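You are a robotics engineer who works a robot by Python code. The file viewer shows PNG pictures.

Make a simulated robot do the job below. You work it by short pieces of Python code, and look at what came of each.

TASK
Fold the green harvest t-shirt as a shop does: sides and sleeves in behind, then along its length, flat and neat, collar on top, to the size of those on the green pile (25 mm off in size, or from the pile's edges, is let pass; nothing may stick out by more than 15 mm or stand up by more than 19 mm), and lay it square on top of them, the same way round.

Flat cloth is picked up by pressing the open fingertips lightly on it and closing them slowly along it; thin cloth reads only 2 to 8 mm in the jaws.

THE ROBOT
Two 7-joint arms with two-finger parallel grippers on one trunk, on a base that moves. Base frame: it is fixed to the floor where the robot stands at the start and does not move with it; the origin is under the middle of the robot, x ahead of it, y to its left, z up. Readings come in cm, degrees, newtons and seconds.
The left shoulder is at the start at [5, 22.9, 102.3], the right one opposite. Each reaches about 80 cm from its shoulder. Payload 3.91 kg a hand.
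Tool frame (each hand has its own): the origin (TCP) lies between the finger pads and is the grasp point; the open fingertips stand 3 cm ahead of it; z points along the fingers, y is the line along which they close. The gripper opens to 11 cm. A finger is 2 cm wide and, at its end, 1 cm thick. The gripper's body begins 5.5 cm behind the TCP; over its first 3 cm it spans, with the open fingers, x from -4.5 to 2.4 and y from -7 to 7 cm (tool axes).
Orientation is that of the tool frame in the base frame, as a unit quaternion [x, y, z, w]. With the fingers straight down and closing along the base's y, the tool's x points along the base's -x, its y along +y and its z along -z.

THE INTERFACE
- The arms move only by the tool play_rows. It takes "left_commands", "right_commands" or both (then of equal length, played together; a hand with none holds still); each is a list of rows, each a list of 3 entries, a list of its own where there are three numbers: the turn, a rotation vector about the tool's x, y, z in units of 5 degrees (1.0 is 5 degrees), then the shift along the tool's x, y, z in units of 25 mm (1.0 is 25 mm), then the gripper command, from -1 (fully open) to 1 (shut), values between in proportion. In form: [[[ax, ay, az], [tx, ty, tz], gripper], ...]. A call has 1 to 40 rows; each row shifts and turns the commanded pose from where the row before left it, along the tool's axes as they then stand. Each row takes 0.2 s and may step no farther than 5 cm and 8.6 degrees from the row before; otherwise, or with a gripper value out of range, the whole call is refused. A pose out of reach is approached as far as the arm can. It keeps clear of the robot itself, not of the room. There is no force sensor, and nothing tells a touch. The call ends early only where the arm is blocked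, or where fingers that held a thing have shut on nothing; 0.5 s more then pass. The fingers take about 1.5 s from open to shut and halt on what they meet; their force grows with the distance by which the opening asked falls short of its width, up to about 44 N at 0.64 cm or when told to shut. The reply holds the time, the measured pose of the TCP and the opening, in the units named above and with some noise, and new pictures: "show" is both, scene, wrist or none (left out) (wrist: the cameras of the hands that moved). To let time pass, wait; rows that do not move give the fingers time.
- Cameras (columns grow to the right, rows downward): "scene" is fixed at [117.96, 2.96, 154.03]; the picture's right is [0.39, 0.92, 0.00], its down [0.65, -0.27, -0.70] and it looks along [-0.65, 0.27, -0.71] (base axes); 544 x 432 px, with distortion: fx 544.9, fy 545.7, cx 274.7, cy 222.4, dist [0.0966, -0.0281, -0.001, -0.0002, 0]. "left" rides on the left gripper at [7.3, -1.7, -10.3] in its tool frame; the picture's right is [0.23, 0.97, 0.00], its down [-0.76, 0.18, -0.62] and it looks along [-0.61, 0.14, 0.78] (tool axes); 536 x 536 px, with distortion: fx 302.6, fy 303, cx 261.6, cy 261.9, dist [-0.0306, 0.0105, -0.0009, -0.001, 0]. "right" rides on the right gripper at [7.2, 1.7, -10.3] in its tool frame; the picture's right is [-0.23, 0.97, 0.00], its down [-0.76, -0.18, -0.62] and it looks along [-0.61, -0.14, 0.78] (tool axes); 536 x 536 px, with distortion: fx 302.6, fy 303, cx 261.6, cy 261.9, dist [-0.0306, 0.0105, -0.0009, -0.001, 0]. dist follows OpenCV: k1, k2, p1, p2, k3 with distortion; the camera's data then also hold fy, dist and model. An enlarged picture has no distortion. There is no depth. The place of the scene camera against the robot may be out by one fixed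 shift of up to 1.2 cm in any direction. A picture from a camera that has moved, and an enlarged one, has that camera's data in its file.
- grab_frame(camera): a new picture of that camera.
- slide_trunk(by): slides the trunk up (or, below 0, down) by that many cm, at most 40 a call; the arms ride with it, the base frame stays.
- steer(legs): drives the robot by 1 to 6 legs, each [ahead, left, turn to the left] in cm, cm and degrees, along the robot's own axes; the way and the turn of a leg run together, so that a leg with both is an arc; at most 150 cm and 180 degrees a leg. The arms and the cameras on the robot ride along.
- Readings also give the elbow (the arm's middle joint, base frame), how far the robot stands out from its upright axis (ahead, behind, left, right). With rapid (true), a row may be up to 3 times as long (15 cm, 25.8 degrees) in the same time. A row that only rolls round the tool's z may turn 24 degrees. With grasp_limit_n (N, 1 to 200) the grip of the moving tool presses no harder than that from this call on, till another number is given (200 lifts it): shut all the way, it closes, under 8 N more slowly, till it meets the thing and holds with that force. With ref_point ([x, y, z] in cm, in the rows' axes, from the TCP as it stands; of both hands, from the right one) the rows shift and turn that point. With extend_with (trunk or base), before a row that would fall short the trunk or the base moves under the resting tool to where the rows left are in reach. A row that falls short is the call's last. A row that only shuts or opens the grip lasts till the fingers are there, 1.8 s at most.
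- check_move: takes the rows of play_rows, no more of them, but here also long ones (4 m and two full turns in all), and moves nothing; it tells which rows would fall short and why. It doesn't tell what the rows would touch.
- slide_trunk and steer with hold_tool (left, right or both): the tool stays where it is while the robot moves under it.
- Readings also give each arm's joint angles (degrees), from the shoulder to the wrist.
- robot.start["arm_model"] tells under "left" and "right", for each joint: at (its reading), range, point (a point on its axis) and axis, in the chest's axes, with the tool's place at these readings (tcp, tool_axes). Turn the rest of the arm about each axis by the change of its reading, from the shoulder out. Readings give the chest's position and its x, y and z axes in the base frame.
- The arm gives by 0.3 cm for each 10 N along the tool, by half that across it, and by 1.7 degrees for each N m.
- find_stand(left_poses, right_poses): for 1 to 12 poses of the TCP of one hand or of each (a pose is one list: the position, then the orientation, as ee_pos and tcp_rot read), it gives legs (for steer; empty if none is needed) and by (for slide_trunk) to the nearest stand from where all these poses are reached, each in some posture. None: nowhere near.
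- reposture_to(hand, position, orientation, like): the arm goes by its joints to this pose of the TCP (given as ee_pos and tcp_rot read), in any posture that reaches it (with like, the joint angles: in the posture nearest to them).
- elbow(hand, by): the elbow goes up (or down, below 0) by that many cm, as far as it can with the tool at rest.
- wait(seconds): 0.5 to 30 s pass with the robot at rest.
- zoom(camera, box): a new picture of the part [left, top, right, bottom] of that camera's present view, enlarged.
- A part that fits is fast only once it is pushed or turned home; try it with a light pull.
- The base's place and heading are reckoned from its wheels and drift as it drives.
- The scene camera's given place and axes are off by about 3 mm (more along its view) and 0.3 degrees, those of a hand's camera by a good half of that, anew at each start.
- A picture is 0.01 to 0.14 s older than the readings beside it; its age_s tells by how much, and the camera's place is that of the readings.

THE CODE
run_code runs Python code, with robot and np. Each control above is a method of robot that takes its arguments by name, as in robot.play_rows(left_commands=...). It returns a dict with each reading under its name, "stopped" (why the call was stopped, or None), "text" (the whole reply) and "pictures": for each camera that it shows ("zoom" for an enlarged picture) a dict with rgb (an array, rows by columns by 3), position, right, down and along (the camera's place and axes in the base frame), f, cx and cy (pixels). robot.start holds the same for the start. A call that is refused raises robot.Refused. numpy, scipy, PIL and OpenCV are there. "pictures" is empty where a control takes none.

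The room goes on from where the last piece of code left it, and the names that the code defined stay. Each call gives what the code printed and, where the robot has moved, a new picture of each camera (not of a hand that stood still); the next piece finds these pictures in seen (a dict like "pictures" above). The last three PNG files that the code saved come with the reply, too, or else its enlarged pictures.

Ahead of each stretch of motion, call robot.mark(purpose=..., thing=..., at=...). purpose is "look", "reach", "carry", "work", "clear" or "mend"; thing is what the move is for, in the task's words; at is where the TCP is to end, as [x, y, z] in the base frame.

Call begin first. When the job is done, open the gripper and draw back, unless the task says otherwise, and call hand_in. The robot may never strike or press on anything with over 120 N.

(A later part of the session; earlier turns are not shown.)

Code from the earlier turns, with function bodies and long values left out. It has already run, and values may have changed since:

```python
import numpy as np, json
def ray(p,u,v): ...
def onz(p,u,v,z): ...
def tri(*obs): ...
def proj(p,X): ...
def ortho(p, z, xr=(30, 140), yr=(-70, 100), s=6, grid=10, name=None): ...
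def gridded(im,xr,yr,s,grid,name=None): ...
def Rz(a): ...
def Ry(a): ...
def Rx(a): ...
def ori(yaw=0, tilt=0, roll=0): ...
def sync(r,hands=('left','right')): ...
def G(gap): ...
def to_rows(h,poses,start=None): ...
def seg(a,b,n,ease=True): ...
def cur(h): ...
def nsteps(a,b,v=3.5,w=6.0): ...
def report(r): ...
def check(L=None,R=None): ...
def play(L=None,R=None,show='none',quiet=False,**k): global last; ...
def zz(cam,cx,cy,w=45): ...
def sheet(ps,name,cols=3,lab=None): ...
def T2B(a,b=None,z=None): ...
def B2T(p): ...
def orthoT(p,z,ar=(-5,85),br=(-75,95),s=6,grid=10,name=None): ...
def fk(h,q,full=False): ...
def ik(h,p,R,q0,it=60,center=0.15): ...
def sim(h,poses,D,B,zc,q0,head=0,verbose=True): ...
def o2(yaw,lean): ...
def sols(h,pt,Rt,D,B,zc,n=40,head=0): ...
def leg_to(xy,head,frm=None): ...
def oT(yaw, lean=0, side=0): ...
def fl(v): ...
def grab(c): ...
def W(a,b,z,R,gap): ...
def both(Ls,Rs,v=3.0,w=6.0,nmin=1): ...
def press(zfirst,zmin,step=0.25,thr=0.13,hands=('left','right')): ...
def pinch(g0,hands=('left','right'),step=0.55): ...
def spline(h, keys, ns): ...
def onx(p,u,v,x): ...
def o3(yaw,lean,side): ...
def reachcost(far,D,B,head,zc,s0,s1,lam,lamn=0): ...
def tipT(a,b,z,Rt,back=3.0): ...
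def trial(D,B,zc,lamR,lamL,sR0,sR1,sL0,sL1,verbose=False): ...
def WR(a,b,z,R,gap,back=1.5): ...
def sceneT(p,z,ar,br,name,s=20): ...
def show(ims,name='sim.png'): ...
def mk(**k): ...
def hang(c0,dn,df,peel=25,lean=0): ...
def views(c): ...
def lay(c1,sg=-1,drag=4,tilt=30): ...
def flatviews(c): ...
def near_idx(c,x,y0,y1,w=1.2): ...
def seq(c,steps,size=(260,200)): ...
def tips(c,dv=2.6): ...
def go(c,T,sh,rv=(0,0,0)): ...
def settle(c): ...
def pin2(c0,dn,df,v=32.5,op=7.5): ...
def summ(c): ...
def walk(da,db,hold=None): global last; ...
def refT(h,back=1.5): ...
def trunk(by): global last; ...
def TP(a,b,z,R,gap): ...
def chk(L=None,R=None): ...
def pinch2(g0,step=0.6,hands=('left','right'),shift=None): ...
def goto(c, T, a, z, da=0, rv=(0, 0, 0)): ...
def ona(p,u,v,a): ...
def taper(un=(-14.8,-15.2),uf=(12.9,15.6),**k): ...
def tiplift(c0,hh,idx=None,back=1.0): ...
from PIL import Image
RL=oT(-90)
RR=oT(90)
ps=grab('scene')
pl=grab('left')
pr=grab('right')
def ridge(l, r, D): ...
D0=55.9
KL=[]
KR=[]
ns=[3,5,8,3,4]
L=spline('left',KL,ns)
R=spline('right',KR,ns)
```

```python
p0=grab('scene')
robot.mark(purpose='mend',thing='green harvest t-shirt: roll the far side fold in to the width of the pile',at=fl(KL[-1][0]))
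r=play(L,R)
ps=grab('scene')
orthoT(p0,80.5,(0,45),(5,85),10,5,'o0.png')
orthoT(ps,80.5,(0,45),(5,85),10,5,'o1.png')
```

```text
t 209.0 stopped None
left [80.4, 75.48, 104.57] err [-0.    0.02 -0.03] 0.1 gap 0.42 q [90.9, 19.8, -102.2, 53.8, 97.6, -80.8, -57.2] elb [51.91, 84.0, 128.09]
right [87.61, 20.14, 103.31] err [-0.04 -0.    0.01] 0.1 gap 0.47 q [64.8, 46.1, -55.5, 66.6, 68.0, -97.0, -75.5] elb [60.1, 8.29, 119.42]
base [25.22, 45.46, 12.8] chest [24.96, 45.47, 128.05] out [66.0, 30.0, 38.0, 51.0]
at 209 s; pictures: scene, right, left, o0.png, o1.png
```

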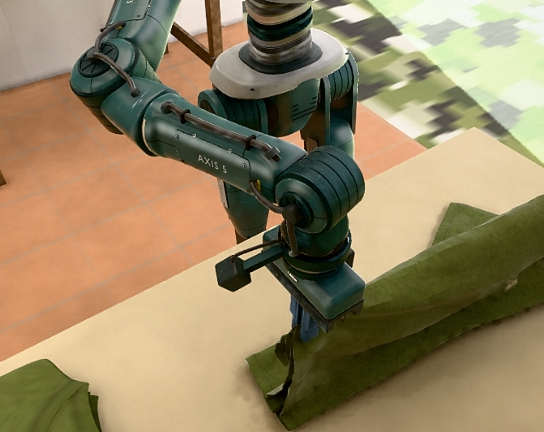

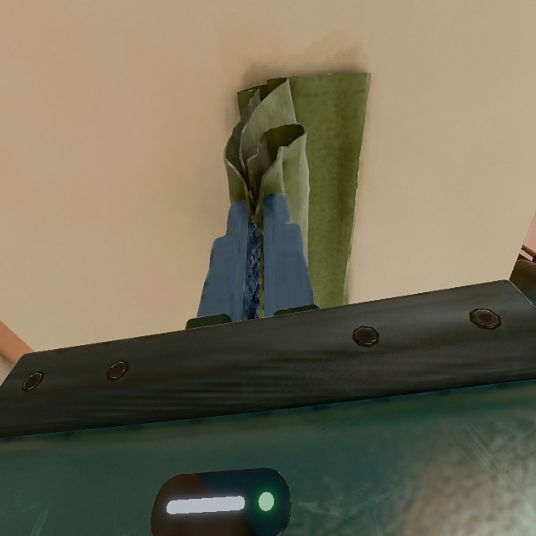

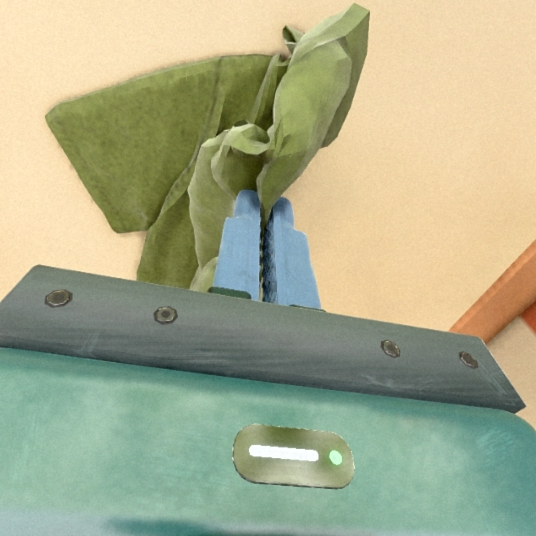

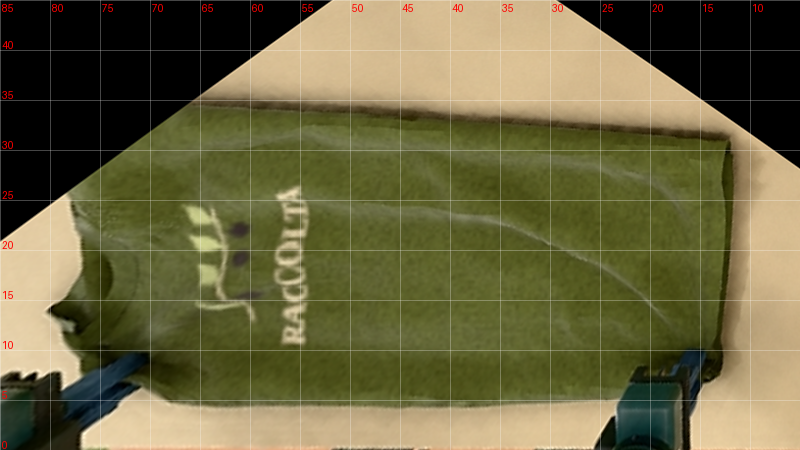

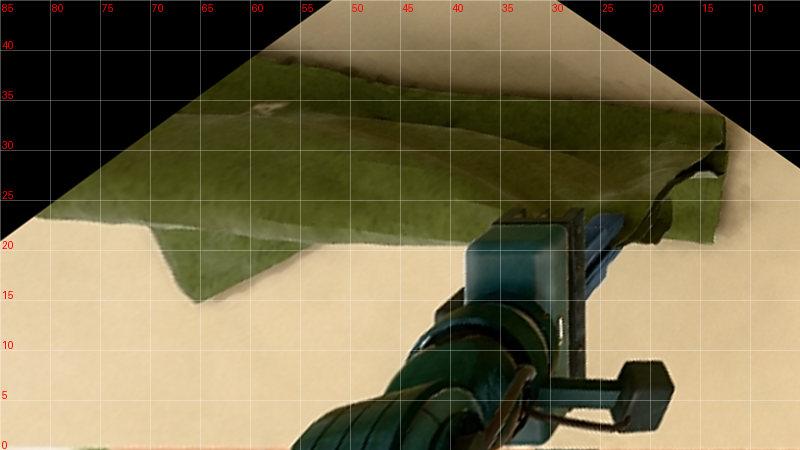

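```python
z1=robot.zoom(camera='scene',box=[230,170,544,432])
z2=robot.zoom(camera='right',box=[170,40,400,270])
z3=robot.zoom(camera='left',box=[30,0,400,300])
```

```text
at 211 s; pictures: 213_zoom.png, 214_zoom.png, 215_zoom.png
```

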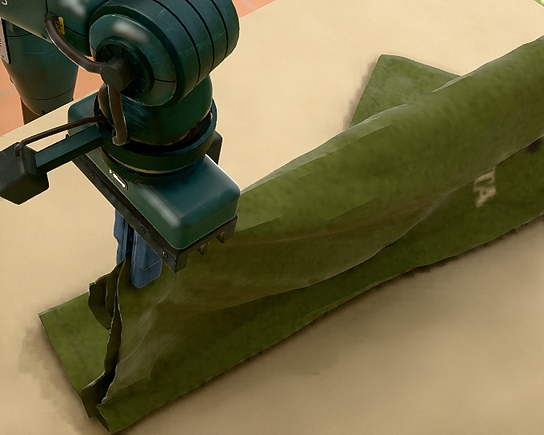

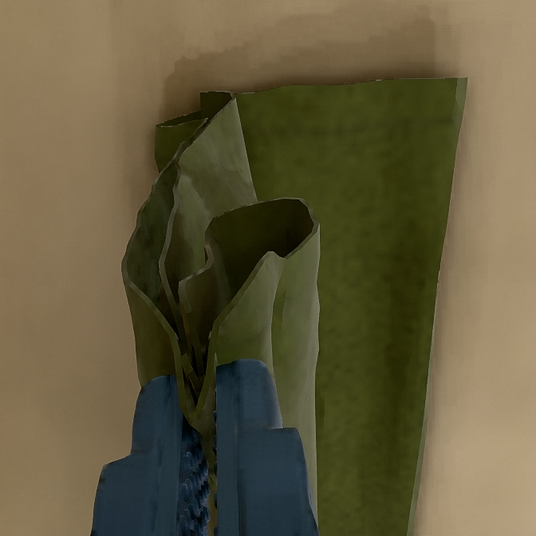

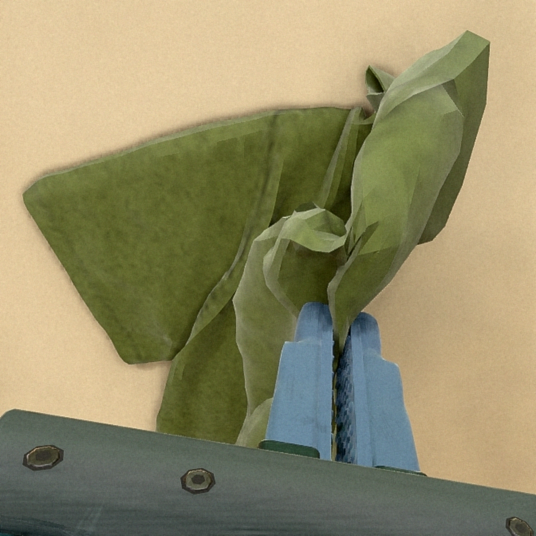

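```python
import cv2
z=robot.zoom(camera='scene',box=[230,170,544,432]);pz=z['pictures']['zoom']
img=cv2.resize(pz['rgb'].copy(),None,fx=2,fy=2,interpolation=cv2.INTER_CUBIC)
tl=refT('left',3)-[0.4,0,0];tr=refT('right',3)-[1.4,0.7,0]
def uv(P,p=pz,s=2):
    d=T2B(*P)-np.array(p['position']);x=d@np.array(p['right']);y=d@np.array(p['down']);w=d@np.array(p['along'])
    return (int(round(s*(p['f']*x/w+p['cx']))),int(round(s*(p['f']*y/w+p['cy']))))
for dz,c in((0,(255,0,0)),(-5,(255,128,0)),(-10,(255,255,0)),(-15,(0,255,255))):
    cv2.line(img,uv(tl+[0,0,dz]),uv(tr+[0,0,dz]),c,1)
a=tl.copy();b=tr.copy();a[2]=80;b[2]=80
cv2.line(img,uv(a),uv(b),(255,0,255),1)
for t in np.linspace(0,1,8):
    P=tr+(tl-tr)*t;Q=P.copy();Q[2]=80;cv2.line(img,uv(P),uv(Q),(200,200,255),1)
Image.fromarray(img).save('ov.png')
print(B2T(np.array(pz['position'])))
```

```text
[ 59.26  -7.84 154.03]
at 211 s; pictures: ov.png
```

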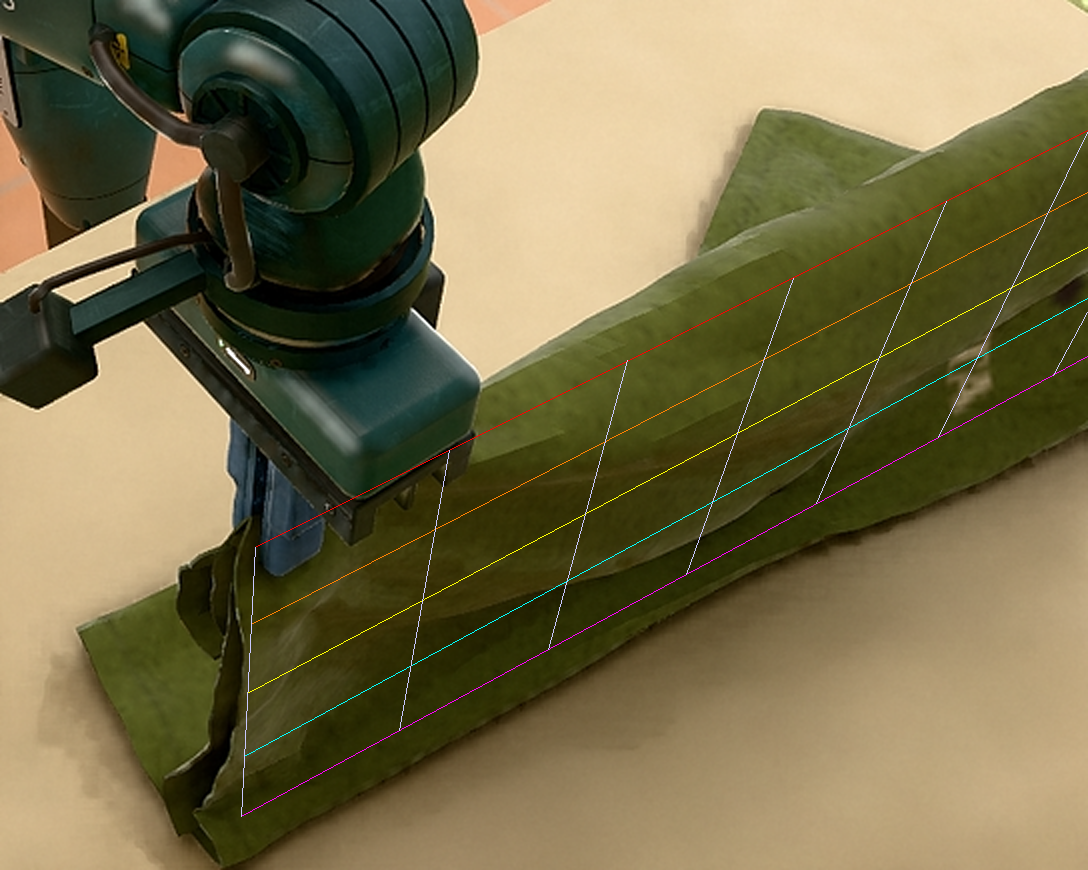

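```python
l,r_=ridge((37.5,71,104.8),(31.6,15.4,104.0),56.2)
L=seg(cur('left'),TP(*l,RL,0),5);R=seg(cur('right'),TP(*r_,RR,0),5)
r=play(L,R)
ps=grab('scene')
orthoT(ps,80.5,(0,45),(5,85),10,5,'o1.png')
def overlay(box=[230,170,544,432],name='ov.png'):
    global pz
    z=robot.zoom(camera='scene',box=box);pz=z['pictures']['zoom']
    img=cv2.resize(pz['rgb'].copy(),None,fx=2,fy=2,interpolation=cv2.INTER_CUBIC)
    tl=refT('left',3)-[0.4,0,0];tr=refT('right',3)-[1.4,0.7,0]
    for dz,c in((0,(255,0,0)),(-5,(255,128,0)),(-10,(255,255,0)),(-15,(0,255,255)),(-20,(0,128,255))):
        cv2.line(img,uv(tl+[0,0,dz],pz),uv(tr+[0,0,dz],pz),c,1)
    a=tl.copy();b=tr.copy();a[2]=80;b[2]=80
    cv2.line(img,uv(a,pz),uv(b,pz),(255,0,255),1)
    for t in np.linspace(0,1,8):
        P=tr+(tl-tr)*t;Q=P.copy();Q[2]=80;cv2.line(img,uv(P,pz),uv(Q,pz),(200,200,255),1)
    Image.fromarray(img).save(name)
overlay()
```

```text
t 212.1 stopped None
left [79.88, 75.52, 107.76] err [-0.02  0.08 -0.04] 0.1 gap 0.42 q [95.0, 21.2, -103.2, 57.0, 100.0, -83.0, -56.0] elb [51.39, 84.69, 130.11]
right [85.98, 19.71, 106.97] err [-0.03  0.01 -0.03] 0.3 gap 0.47 q [66.1, 49.6, -53.6, 73.4, 70.1, -101.8, -72.7] elb [59.39, 6.7, 120.41]
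base [25.22, 45.46, 12.8] chest [24.95, 45.48, 128.0] out [66.0, 30.0, 39.0, 52.0]
at 213 s; pictures: scene, right, left, o1.png, ov.png
```

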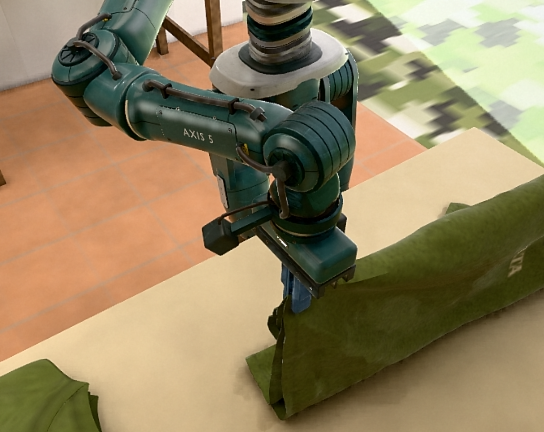

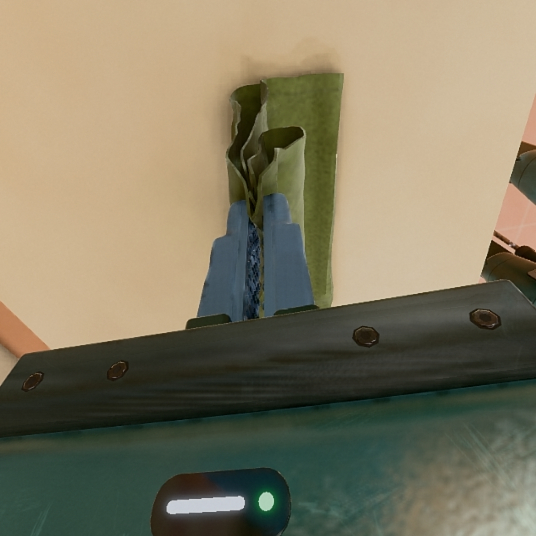

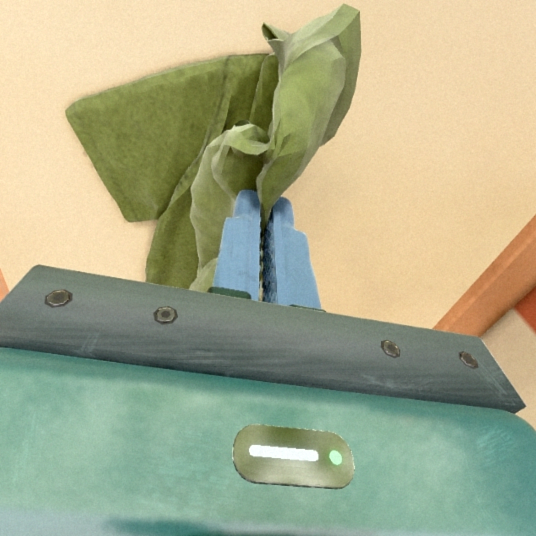

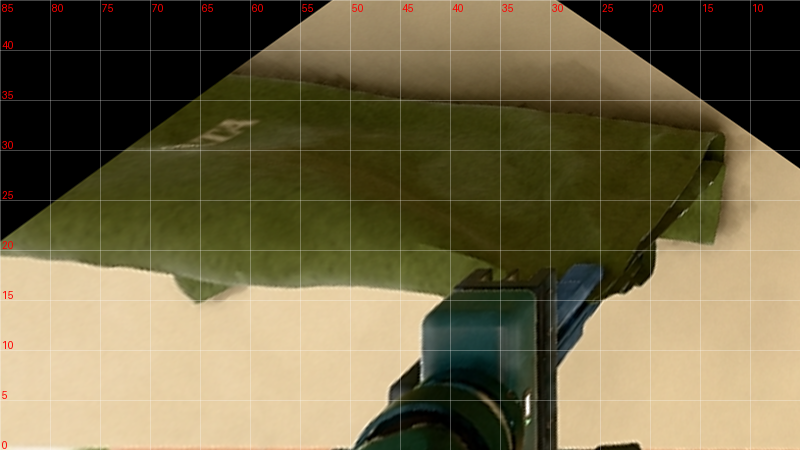

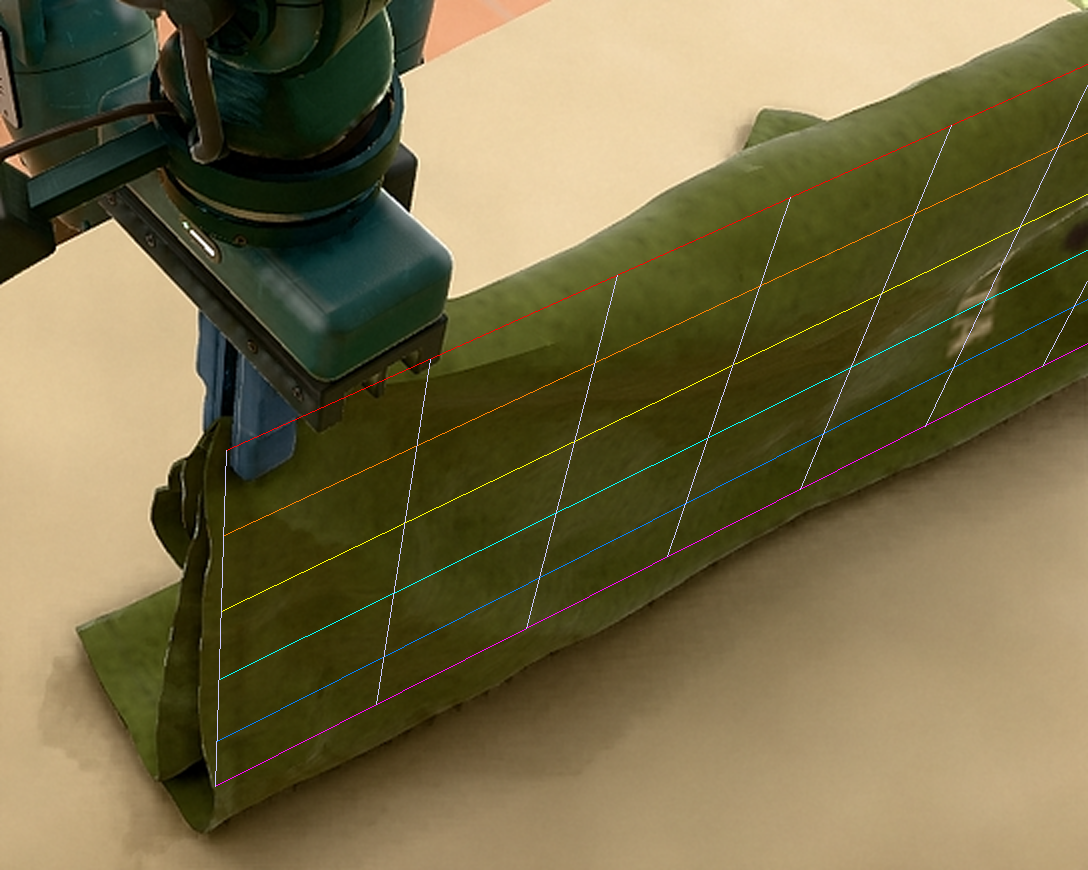

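```python
pl=grab('left');pr=grab('right')
orthoT(pl,80.5,(5,50),(50,95),14,5,'ol.png')
orthoT(pr,81,(10,45),(0,35),16,5,'or.png')
z3=robot.zoom(camera='left',box=[180,0,400,220])
Image.fromarray(z3['pictures']['zoom']['rgb']).save('zl.png')
```

```text
at 214 s; pictures: ol.png, or.png, zl.png
```

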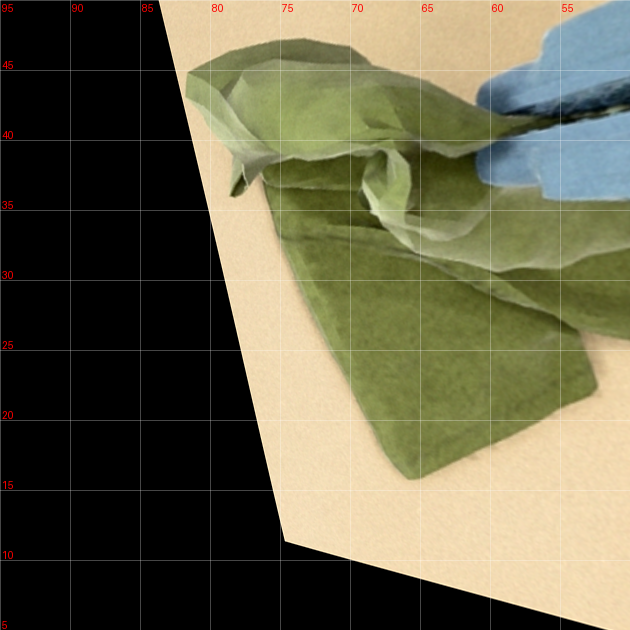

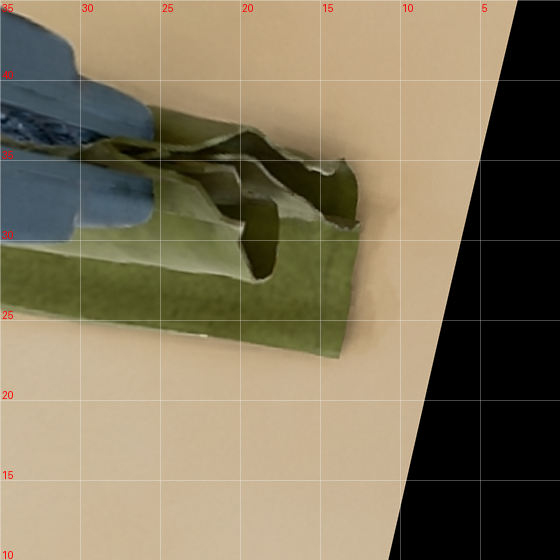

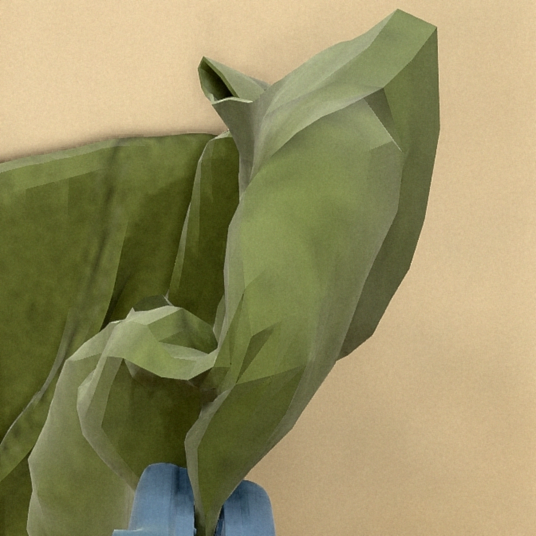

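```python
KL=[];KR=[]
for l,r_,ln,yw,bs in [((34.8,71,102.6),(29.0,15.4,101.9),4,-2,0.3),((26.3,71,93.2),(20.7,15.4,92.7),14,-5,1.1),((18.2,71,84.8),(12.9,15.4,84.9),26,-6,1.9),((14.2,71,81.9),(9.1,15.4,82.2),32,-6,2.3)]:
    l,r_=ridge(l,r_,56.2)
    KL.append(TP(l[0],l[1]+bs,l[2],oT(-90+yw,ln),0));KR.append(TP(r_[0],r_[1]+bs,r_[2],oT(90+yw,ln),0))
ns=[3,7,7,5]
L=spline('left',KL,ns);R=spline('right',KR,ns)
if chk(L,R):
    robot.mark(purpose='mend',thing='green harvest t-shirt: lay it back, narrower, on the folded sides',at=fl(KL[-1][0]))
    r=play(L,R)
    ps=grab('scene')
    orthoT(ps,80.5,(0,45),(5,85),10,5,'o1.png')
```

```text
every row is in reach
t 218.6 stopped None
left [55.11, 72.56, 84.41] err [ 0.03  0.13 -0.03] 0.4 gap 0.42 q [63.8, 47.8, -122.5, 119.2, 6.6, -64.2, 11.7] elb [38.72, 94.5, 117.3]
right [61.96, 16.84, 84.65] err [-0.04  0.08 -0.09] 0.2 gap 0.47 q [4.4, 81.3, -64.3, 120.8, -3.7, -38.7, 5.6] elb [43.0, -5.01, 121.6]
base [25.22, 45.46, 12.8] chest [24.96, 45.48, 128.0] out [38.0, 30.0, 52.0, 60.0]
at 219 s; pictures: scene, right, left, o1.png
```

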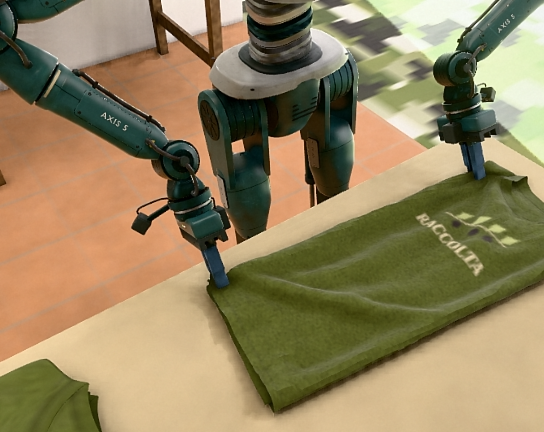

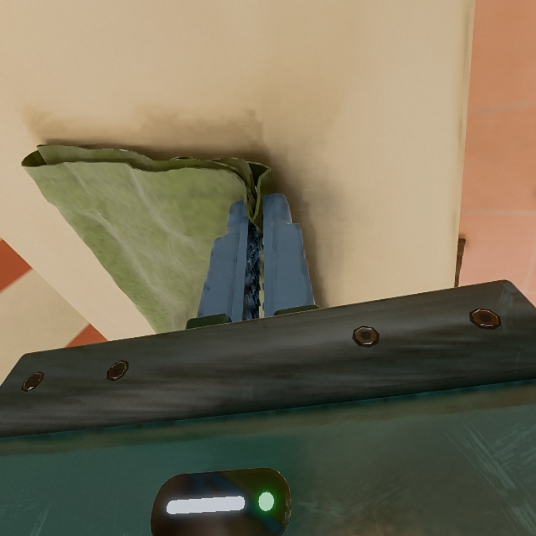

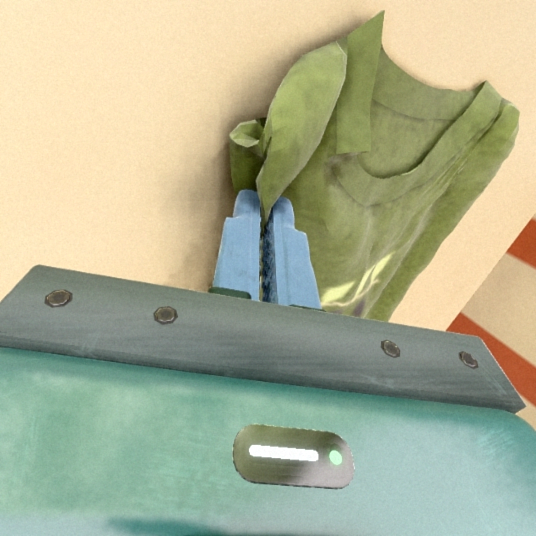

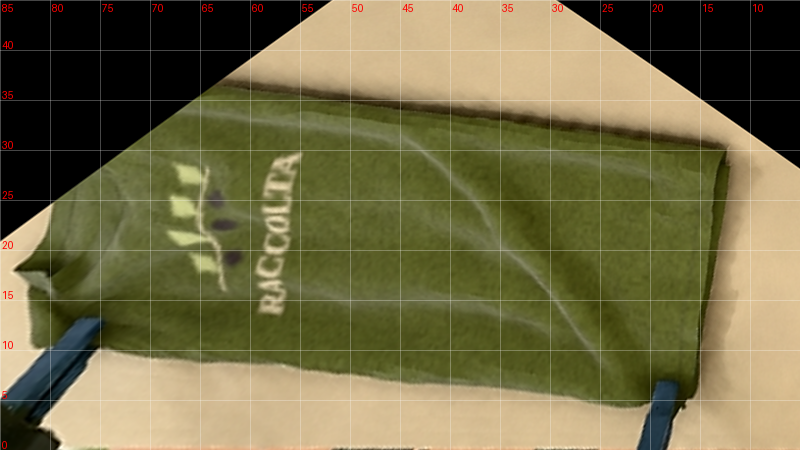

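```python
tl=refT('left',3);tr=refT('right',3)
def rel(h,t,yaw,dirb):
    ax=np.array([-np.sin(np.radians(40)),0.1*np.sin(np.radians(40)),np.cos(np.radians(40))])
    k1=TP(t[0]-0.2,t[1],t[2],oT(yaw,38),1.6)
    k2=TP(t[0]-0.5,t[1],t[2]+0.2,oT(yaw,40),2.6)
    p=t+[-0.5,0,0.2]+ax*3.5
    k3=TP(*p,oT(yaw,38),2.8)
    k4=TP(p[0]-0.5,p[1]+dirb,p[2]+5.5,oT(yaw+10,20),4.0)
    return spline(h,[k1,k2,k3,k4],[2,2,3,4]),k4
L,k4=rel('left',tl,-96,-1.0);R,_=rel('right',tr,84,2.0)
if chk(L,R):
    robot.mark(purpose='clear',thing='green harvest t-shirt',at=fl(k4[0]))
    r=play(L,R)
    ps=grab('scene');pl=grab('left')
    orthoT(ps,80.5,(0,45),(5,85),10,5,'o1.png')
    orthoT(pl,80.8,(0,45),(55,95),14,5,'ol.png')
```

```text
every row is in reach
t 221.8 stopped None
left [52.58, 71.22, 93.05] err [-0.04  0.12 -0.05] 0.4 gap 4.03 q [73.5, 54.1, -114.5, 134.0, 34.1, -71.7, 7.9] elb [37.52, 96.5, 121.59]
right [58.9, 18.36, 93.33] err [ 0.   -0.   -0.07] 0.2 gap 4.0 q [5.0, 93.5, -53.2, 138.3, 29.5, -48.6, -21.9] elb [42.91, -5.69, 128.42]
base [25.22, 45.46, 12.8] chest [24.94, 45.48, 128.01] out [37.0, 30.0, 54.0, 60.0]
at 222 s; pictures: scene, right, left, o1.png, ol.png
```

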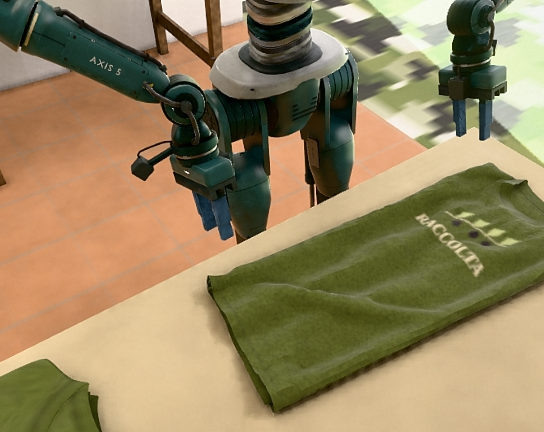

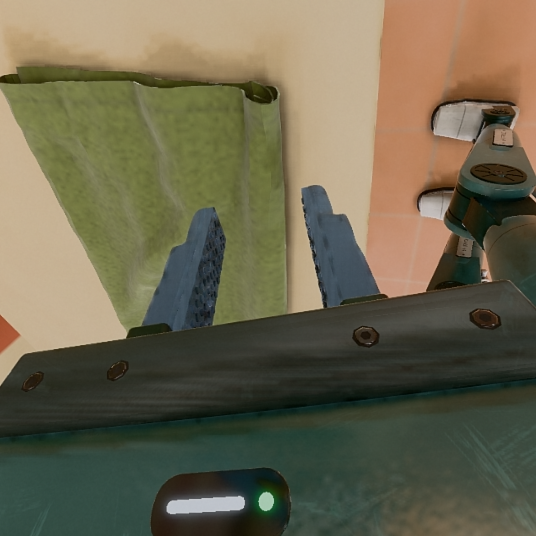

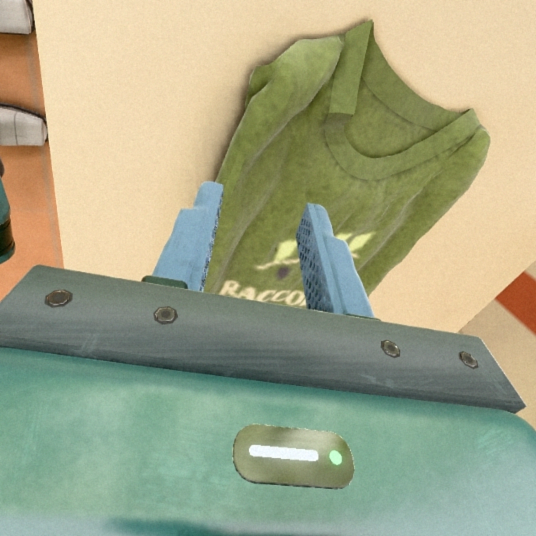

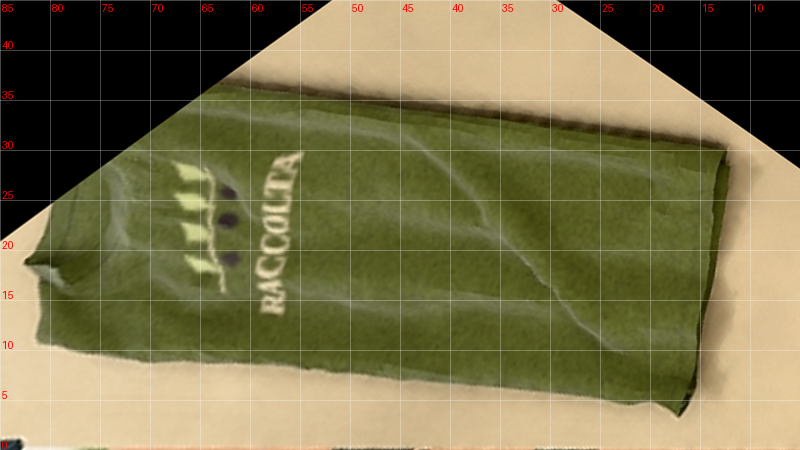

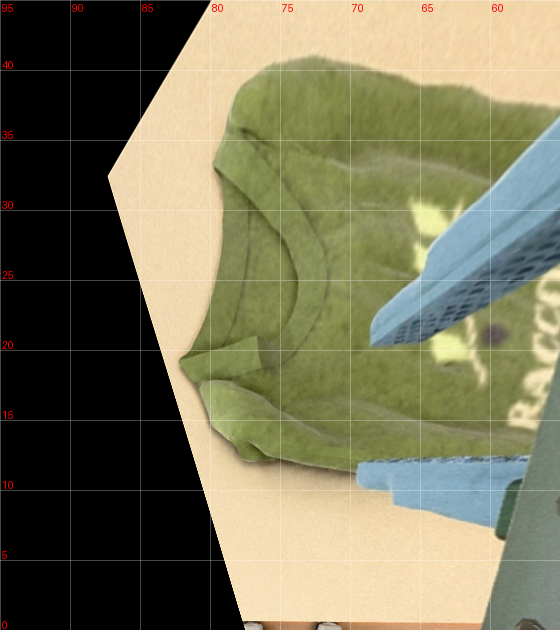

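```python
zs=robot.zoom(camera='scene',box=[434,140,544,240])['pictures']['zoom']
zl=robot.zoom(camera='left',box=[220,0,500,240])['pictures']['zoom']
zh=robot.zoom(camera='scene',box=[190,255,390,425])['pictures']['zoom']
```

```text
at 222 s; pictures: 233_zoom.png, 234_zoom.png, 235_zoom.png
```

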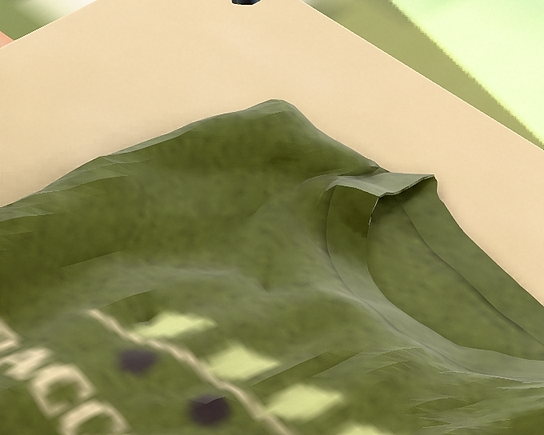

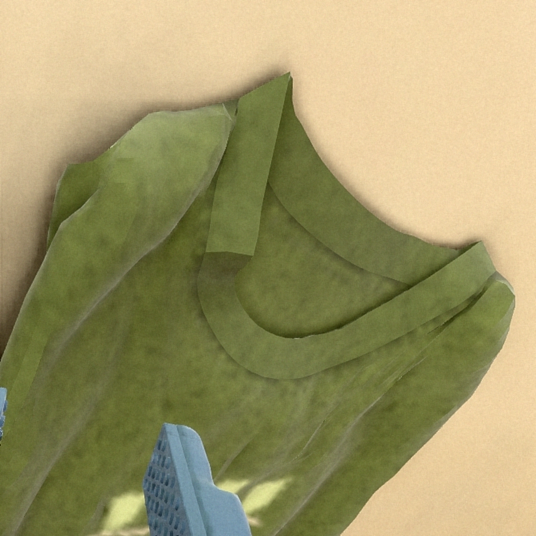

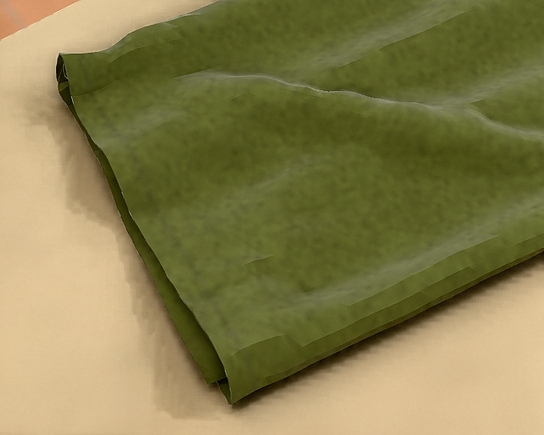

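```python
for n,a,b in [('tip',(436,176),(290,73)),('band1',(381,196),(258,255)),('band2',(333,183),(206,251)),('peak',(277,100),(150,113)),('olive',(137,361),None)]:
    if b is None: continue
    X,e=tri((zs,*a),(zl,*b));print(n,B2T(X),e)
pr=grab('right');ps=grab('scene');pl=grab('left')
for n,a,b in [('hemnear',(60,54),(276,88)),('hemfar',(232,404),(0,82))]:
    X,e=tri((zh,*a),(pr,*b));print(n,B2T(X),e)
orthoT(ps,82,(0,45),(5,85),12,5,'o1.png')
orthoT(pl,82,(0,45),(50,95),14,5,'ol.png')
orthoT(pr,82,(0,45),(5,50),14,5,'or.png')
```

```text
tip [19.19 82.26 80.9 ] [np.float64(0.03), np.float64(0.03)]
band1 [19.68 76.95 82.72] [np.float64(0.12), np.float64(0.12)]
band2 [17.64 76.5  82.27] [np.float64(0.19), np.float64(0.19)]
peak [12.91 79.3  82.78] [np.float64(0.91), np.float64(0.91)]
hemnear [ 6.52 15.58 84.43] [np.float64(0.25), np.float64(0.25)]
hemfar [31.18 12.26 82.94] [np.float64(0.42), np.float64(0.42)]
at 222 s; pictures: o1.png, ol.png, or.png
```

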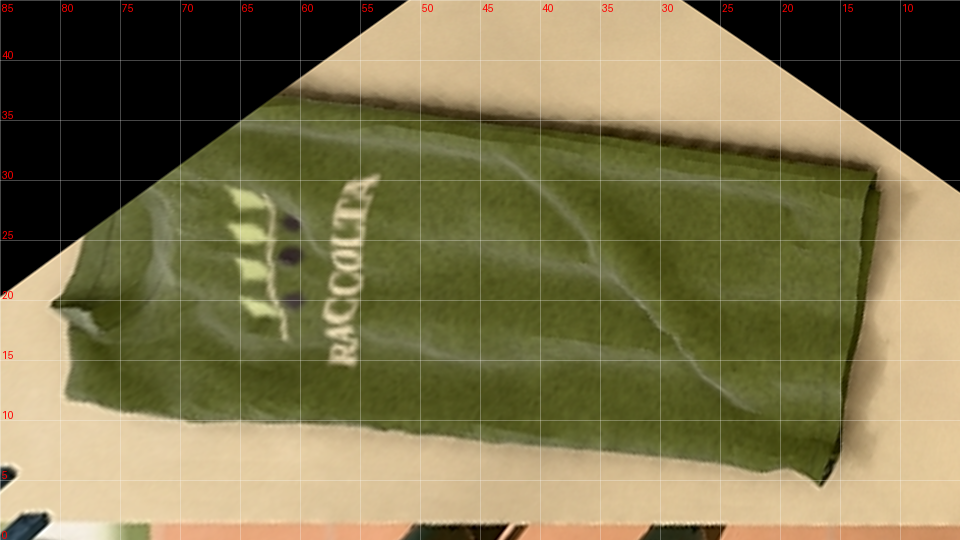

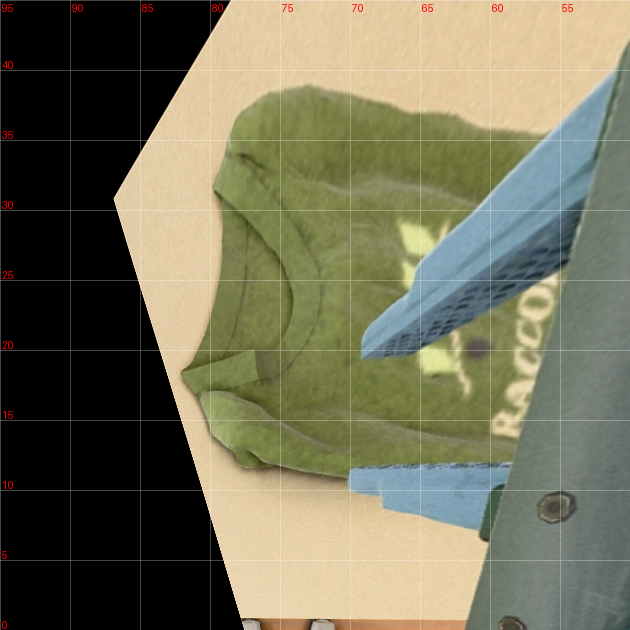

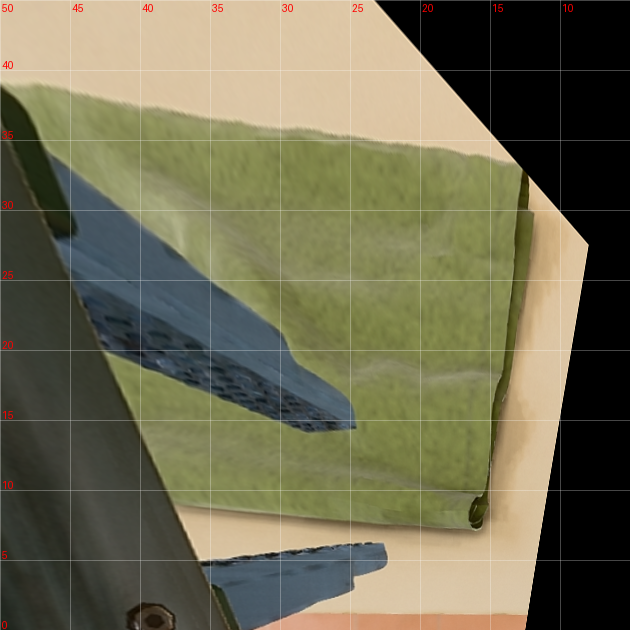

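```python
SK=-6.2
RLn=oT(0+SK,5);RRn=oT(180+SK,-5)
gl=(16.6,47.4);gr=(28.7,46.7)
KL=[TP(12.5,60,92,oT(-45,10),6),TP(gl[0],gl[1],86,RLn,7.5)]
KR=[TP(19,33,92,oT(135,5),6),TP(gr[0],gr[1],86.3,RRn,7.5)]
L=spline('left',KL,[8,9]);R=spline('right',KR,[8,9])
print(chk(L,R))
```

```text
every row is in reach
True
at 222 s; pictures: scene
```

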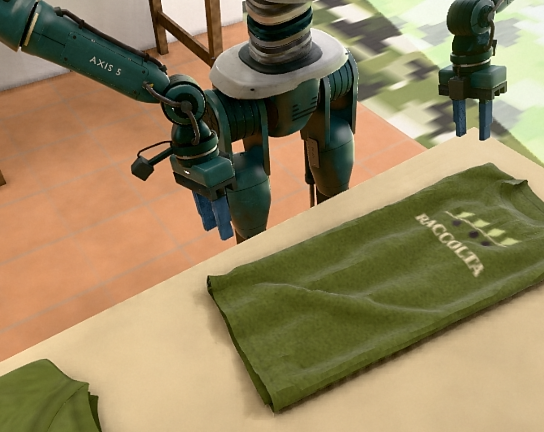

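```python
def both(b,z,side=0,sk=0,ac=21.0,lean=5,half=5.6,dl=(0.7,0.2),dr=(1.5,0.7),gap=0):
    s=np.radians(sk);u=np.array([np.cos(s),np.sin(s)])*half
    return (TP(ac-u[0]+dl[0],b-u[1]+dl[1],z,oT(sk,lean,side),gap),TP(ac+u[0]+dr[0],b+u[1]+dr[1],z+0.3,oT(180+sk,-lean,side),gap))
pre=[(KL[0],KR[0]),(KL[1],KR[1]),both(46.6,80.4,0,SK,21.6),both(46.6,100,0,SK,21.6),both(46.6,117,0,0,21.0)]
for s0 in (14,18,22):
    seq=pre+[both(53.5+s0,118),both(53.5+s0-10,110,8),both(53.5+s0-20,99,18),both(53.5+s0-32,87,28)]
    print(s0);chk([s[0] for s in seq],[s[1] for s in seq])
```

```text
14
left hand would fall short: row 9 (row 9: joint 2 at its end (1 is at the shoulder); short by 8.9 cm and 5.0 degrees; no clear posture reaches the last pose from here; it does with the base 0.0 cm ahead and -10.0 to the left; it does with the tool turned by [-29.0, -5.0, -2.0] degrees about the base axes; with extend_with the robot looks for a place from which the rows are in reach)
right hand would fall short: row 6 (row 6: joint 2 at its end (1 is at the shoulder); short by 1.6 cm and 0.0 degrees; another posture of the arm reaches the last pose; with extend_with the robot looks for a place from which the rows are in reach)
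18
left hand would fall short: row 9 (row 9: joint 2 at its end (1 is at the shoulder); short by 4.9 cm and 2.0 degrees; no clear posture reaches the last pose from here; it does with the base 0.0 cm ahead and -10.0 to the left; it does with the tool turned by [-29.0, -5.0, -2.0] degrees about the base axes; with extend_with the robot looks for a place from which the rows are in reach)
right hand would fall short: row 6, 7 (row 6: joint 2 at its end (1 is at the shoulder); short by 5.6 cm and 0.0 degrees; another posture of the arm reaches the last pose; with extend_with the robot looks for a place from which the rows are in reach)
22
left hand would fall short: row 9 (row 9: the arm would meet the robot's body; short by 1.2 cm and 1.0 degrees; the last pose is in reach with the trunk moved by -10.0 cm; with extend_with the robot looks for a place from which the rows are in reach)
right hand would fall short: row 6, 7 (row 6: joint 2 at its end (1 is at the shoulder); short by 9.6 cm and 0.0 degrees; another posture of the arm reaches the last pose; with extend_with the robot looks for a place from which the rows are in reach)
at 222 s; pictures: scene
```

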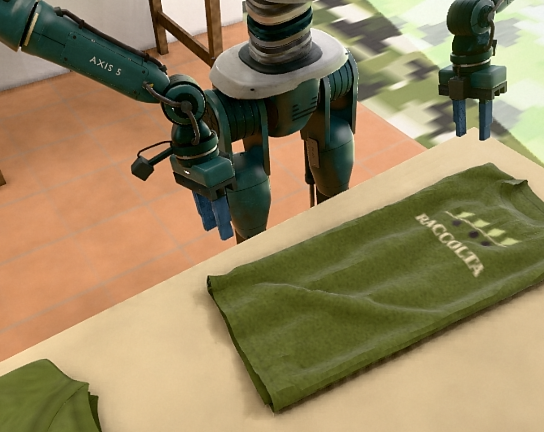

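```python
robot.mark(purpose='reach',thing='green harvest t-shirt, at the middle of its length',at=fl(W(gl[0],gl[1],83.4,RLn,0)[0]))
r=play(L,R)
pl=grab('left');pr=grab('right')
orthoT(pl,81,(0,45),(25,70),14,5,'ol.png')
orthoT(pr,81,(0,45),(25,70),14,5,'or.png')
```

```text
t 226.1 stopped None
left [64.21, 47.92, 88.92] err [-0.06  0.13 -0.07] 0.2 gap 7.33 q [58.4, 3.7, -90.6, 84.3, 53.6, -83.9, 76.1] elb [50.5, 74.8, 111.72]
right [76.71, 49.77, 89.3] err [-0.04 -0.03  0.01] 0.3 gap 7.59 q [55.6, 11.7, -67.0, 62.6, 57.2, -89.7, -128.5] elb [61.11, 25.6, 111.29]
base [25.22, 45.46, 12.8] chest [24.95, 45.48, 128.03] out [62.0, 30.0, 30.0, 35.0]
at 226 s; pictures: scene, right, left, ol.png, or.png
```

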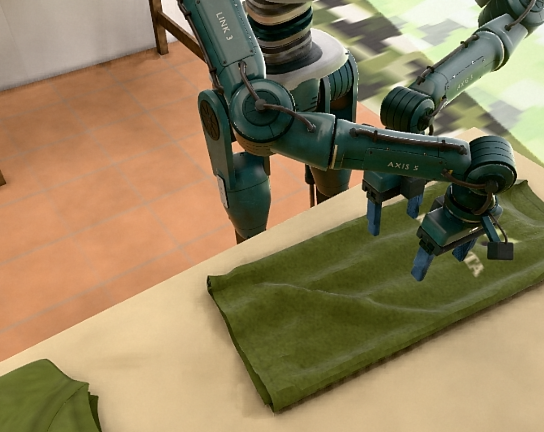

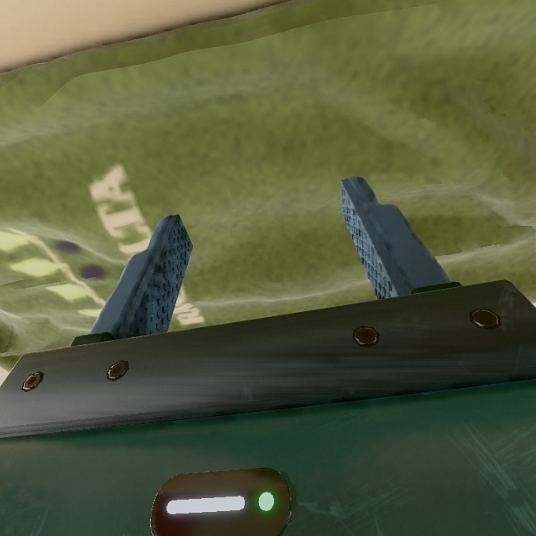

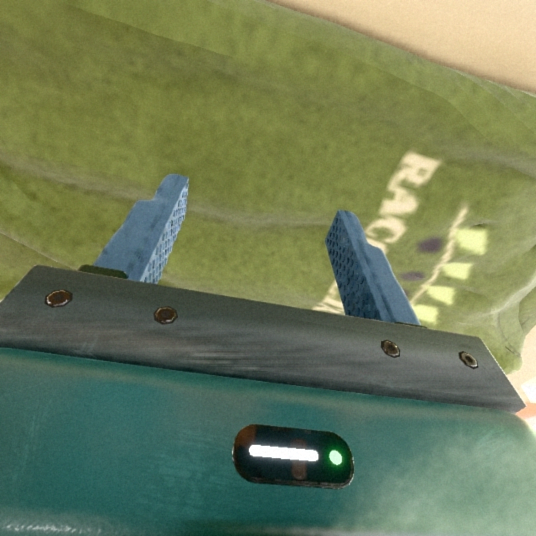

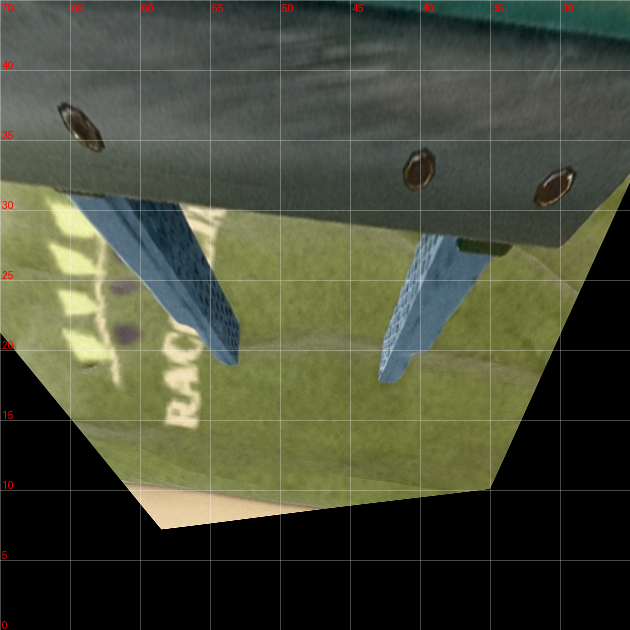

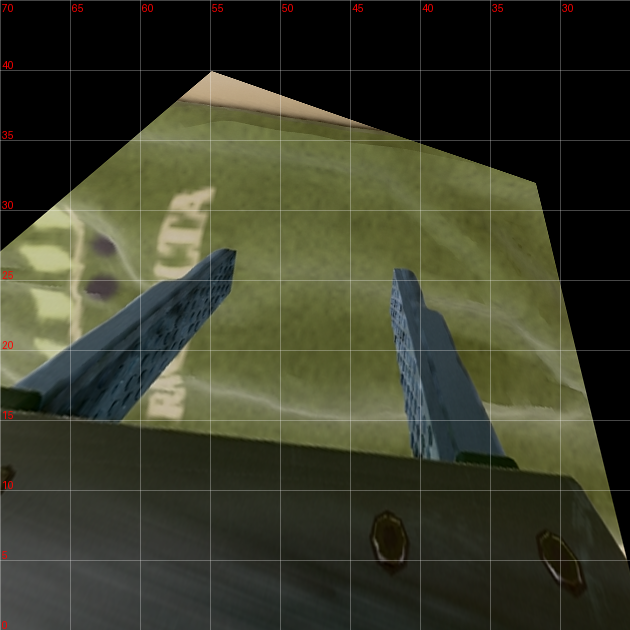

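```python
gl=(16.5,46.95);gr=(28.7,46.4)
L=seg(cur('left'),TP(gl[0],gl[1],81.4,RLn,7.5),4);R=seg(cur('right'),TP(gr[0],gr[1],81.6,RRn,7.5),4)
play(L,R,quiet=True)
r=press({'left':83.5,'right':83.7},82.6,step=0.2,thr=0.17)
r=pinch2(7.5)
```

```text
{'left': 83.5, 'right': 83.7} {'left': 0.11, 'right': 0.02}
{'left': 83.3, 'right': 83.5} {'left': 0.23, 'right': 0.14}
{'left': 83.3, 'right': 83.3} {'left': 0.24, 'right': 0.29}
t 239.9 stopped None
left [64.2, 47.44, 83.58] err [-0.06  0.11  0.28] 0.4 gap 0.78 q [54.2, 1.1, -93.8, 75.6, 50.6, -76.9, 73.5] elb [49.51, 73.22, 109.79]
right [76.76, 49.67, 83.58] err [-0.05  0.17  0.28] 0.6 gap 0.75 q [52.4, 8.2, -68.3, 52.3, 54.9, -81.6, -133.0] elb [59.79, 27.3, 109.69]
base [25.22, 45.46, 12.8] chest [24.84, 45.52, 128.05] out [62.0, 30.0, 30.0, 33.0]
at 240 s; pictures: scene, right, left
```

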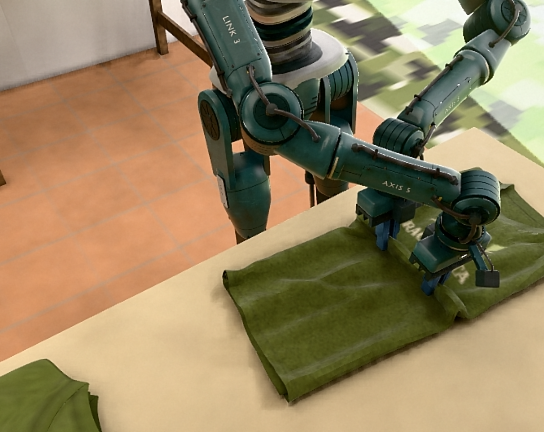

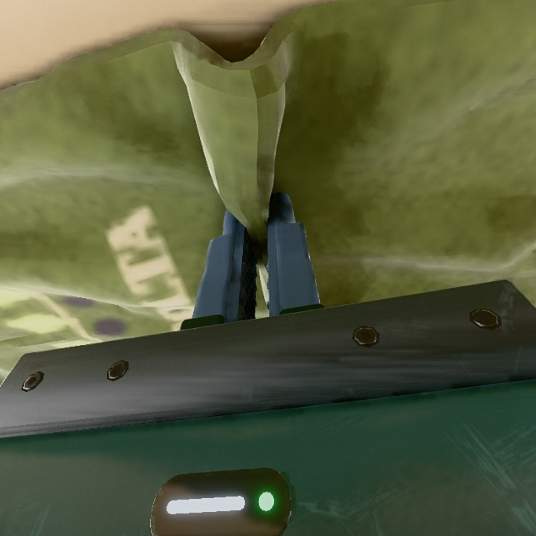

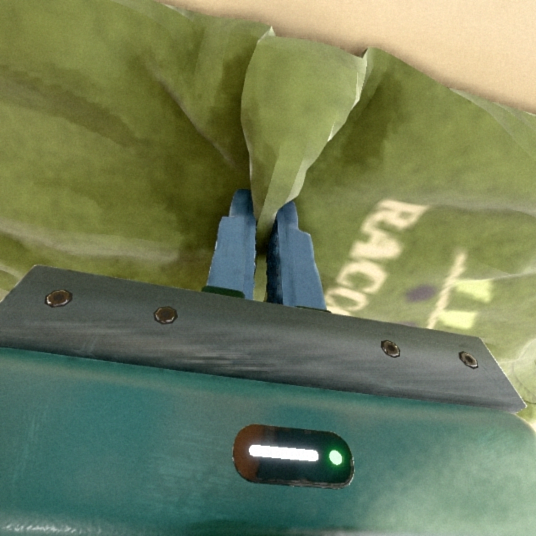

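```python
robot.mark(purpose='work',thing='green harvest t-shirt: fold along its length',at=fl(TP(gl[0],gl[1],117,RLn,0)[0]))
L=seg(cur('left'),TP(gl[0]-0.1,gl[1],98,RLn,0),11);R=seg(cur('right'),TP(gr[0]+0.1,gr[1],98.2,RRn,0),11)
r=play(L,R)
```

```text
t 242.6 stopped None
left [64.06, 47.4, 100.96] err [-0.11  0.09 -0.03] 0.3 gap 0.75 q [67.4, 3.7, -81.5, 94.6, 62.7, -97.8, 79.9] elb [52.8, 75.3, 116.41]
right [76.82, 49.48, 101.18] err [-0.09 -0.05 -0.01] 0.2 gap 0.73 q [64.0, 15.1, -62.5, 74.2, 63.8, -103.8, -122.5] elb [63.3, 24.21, 115.5]
base [25.22, 45.46, 12.8] chest [24.94, 45.46, 128.04] out [62.0, 30.0, 30.0, 36.0]
at 243 s; pictures: scene, right, left
```

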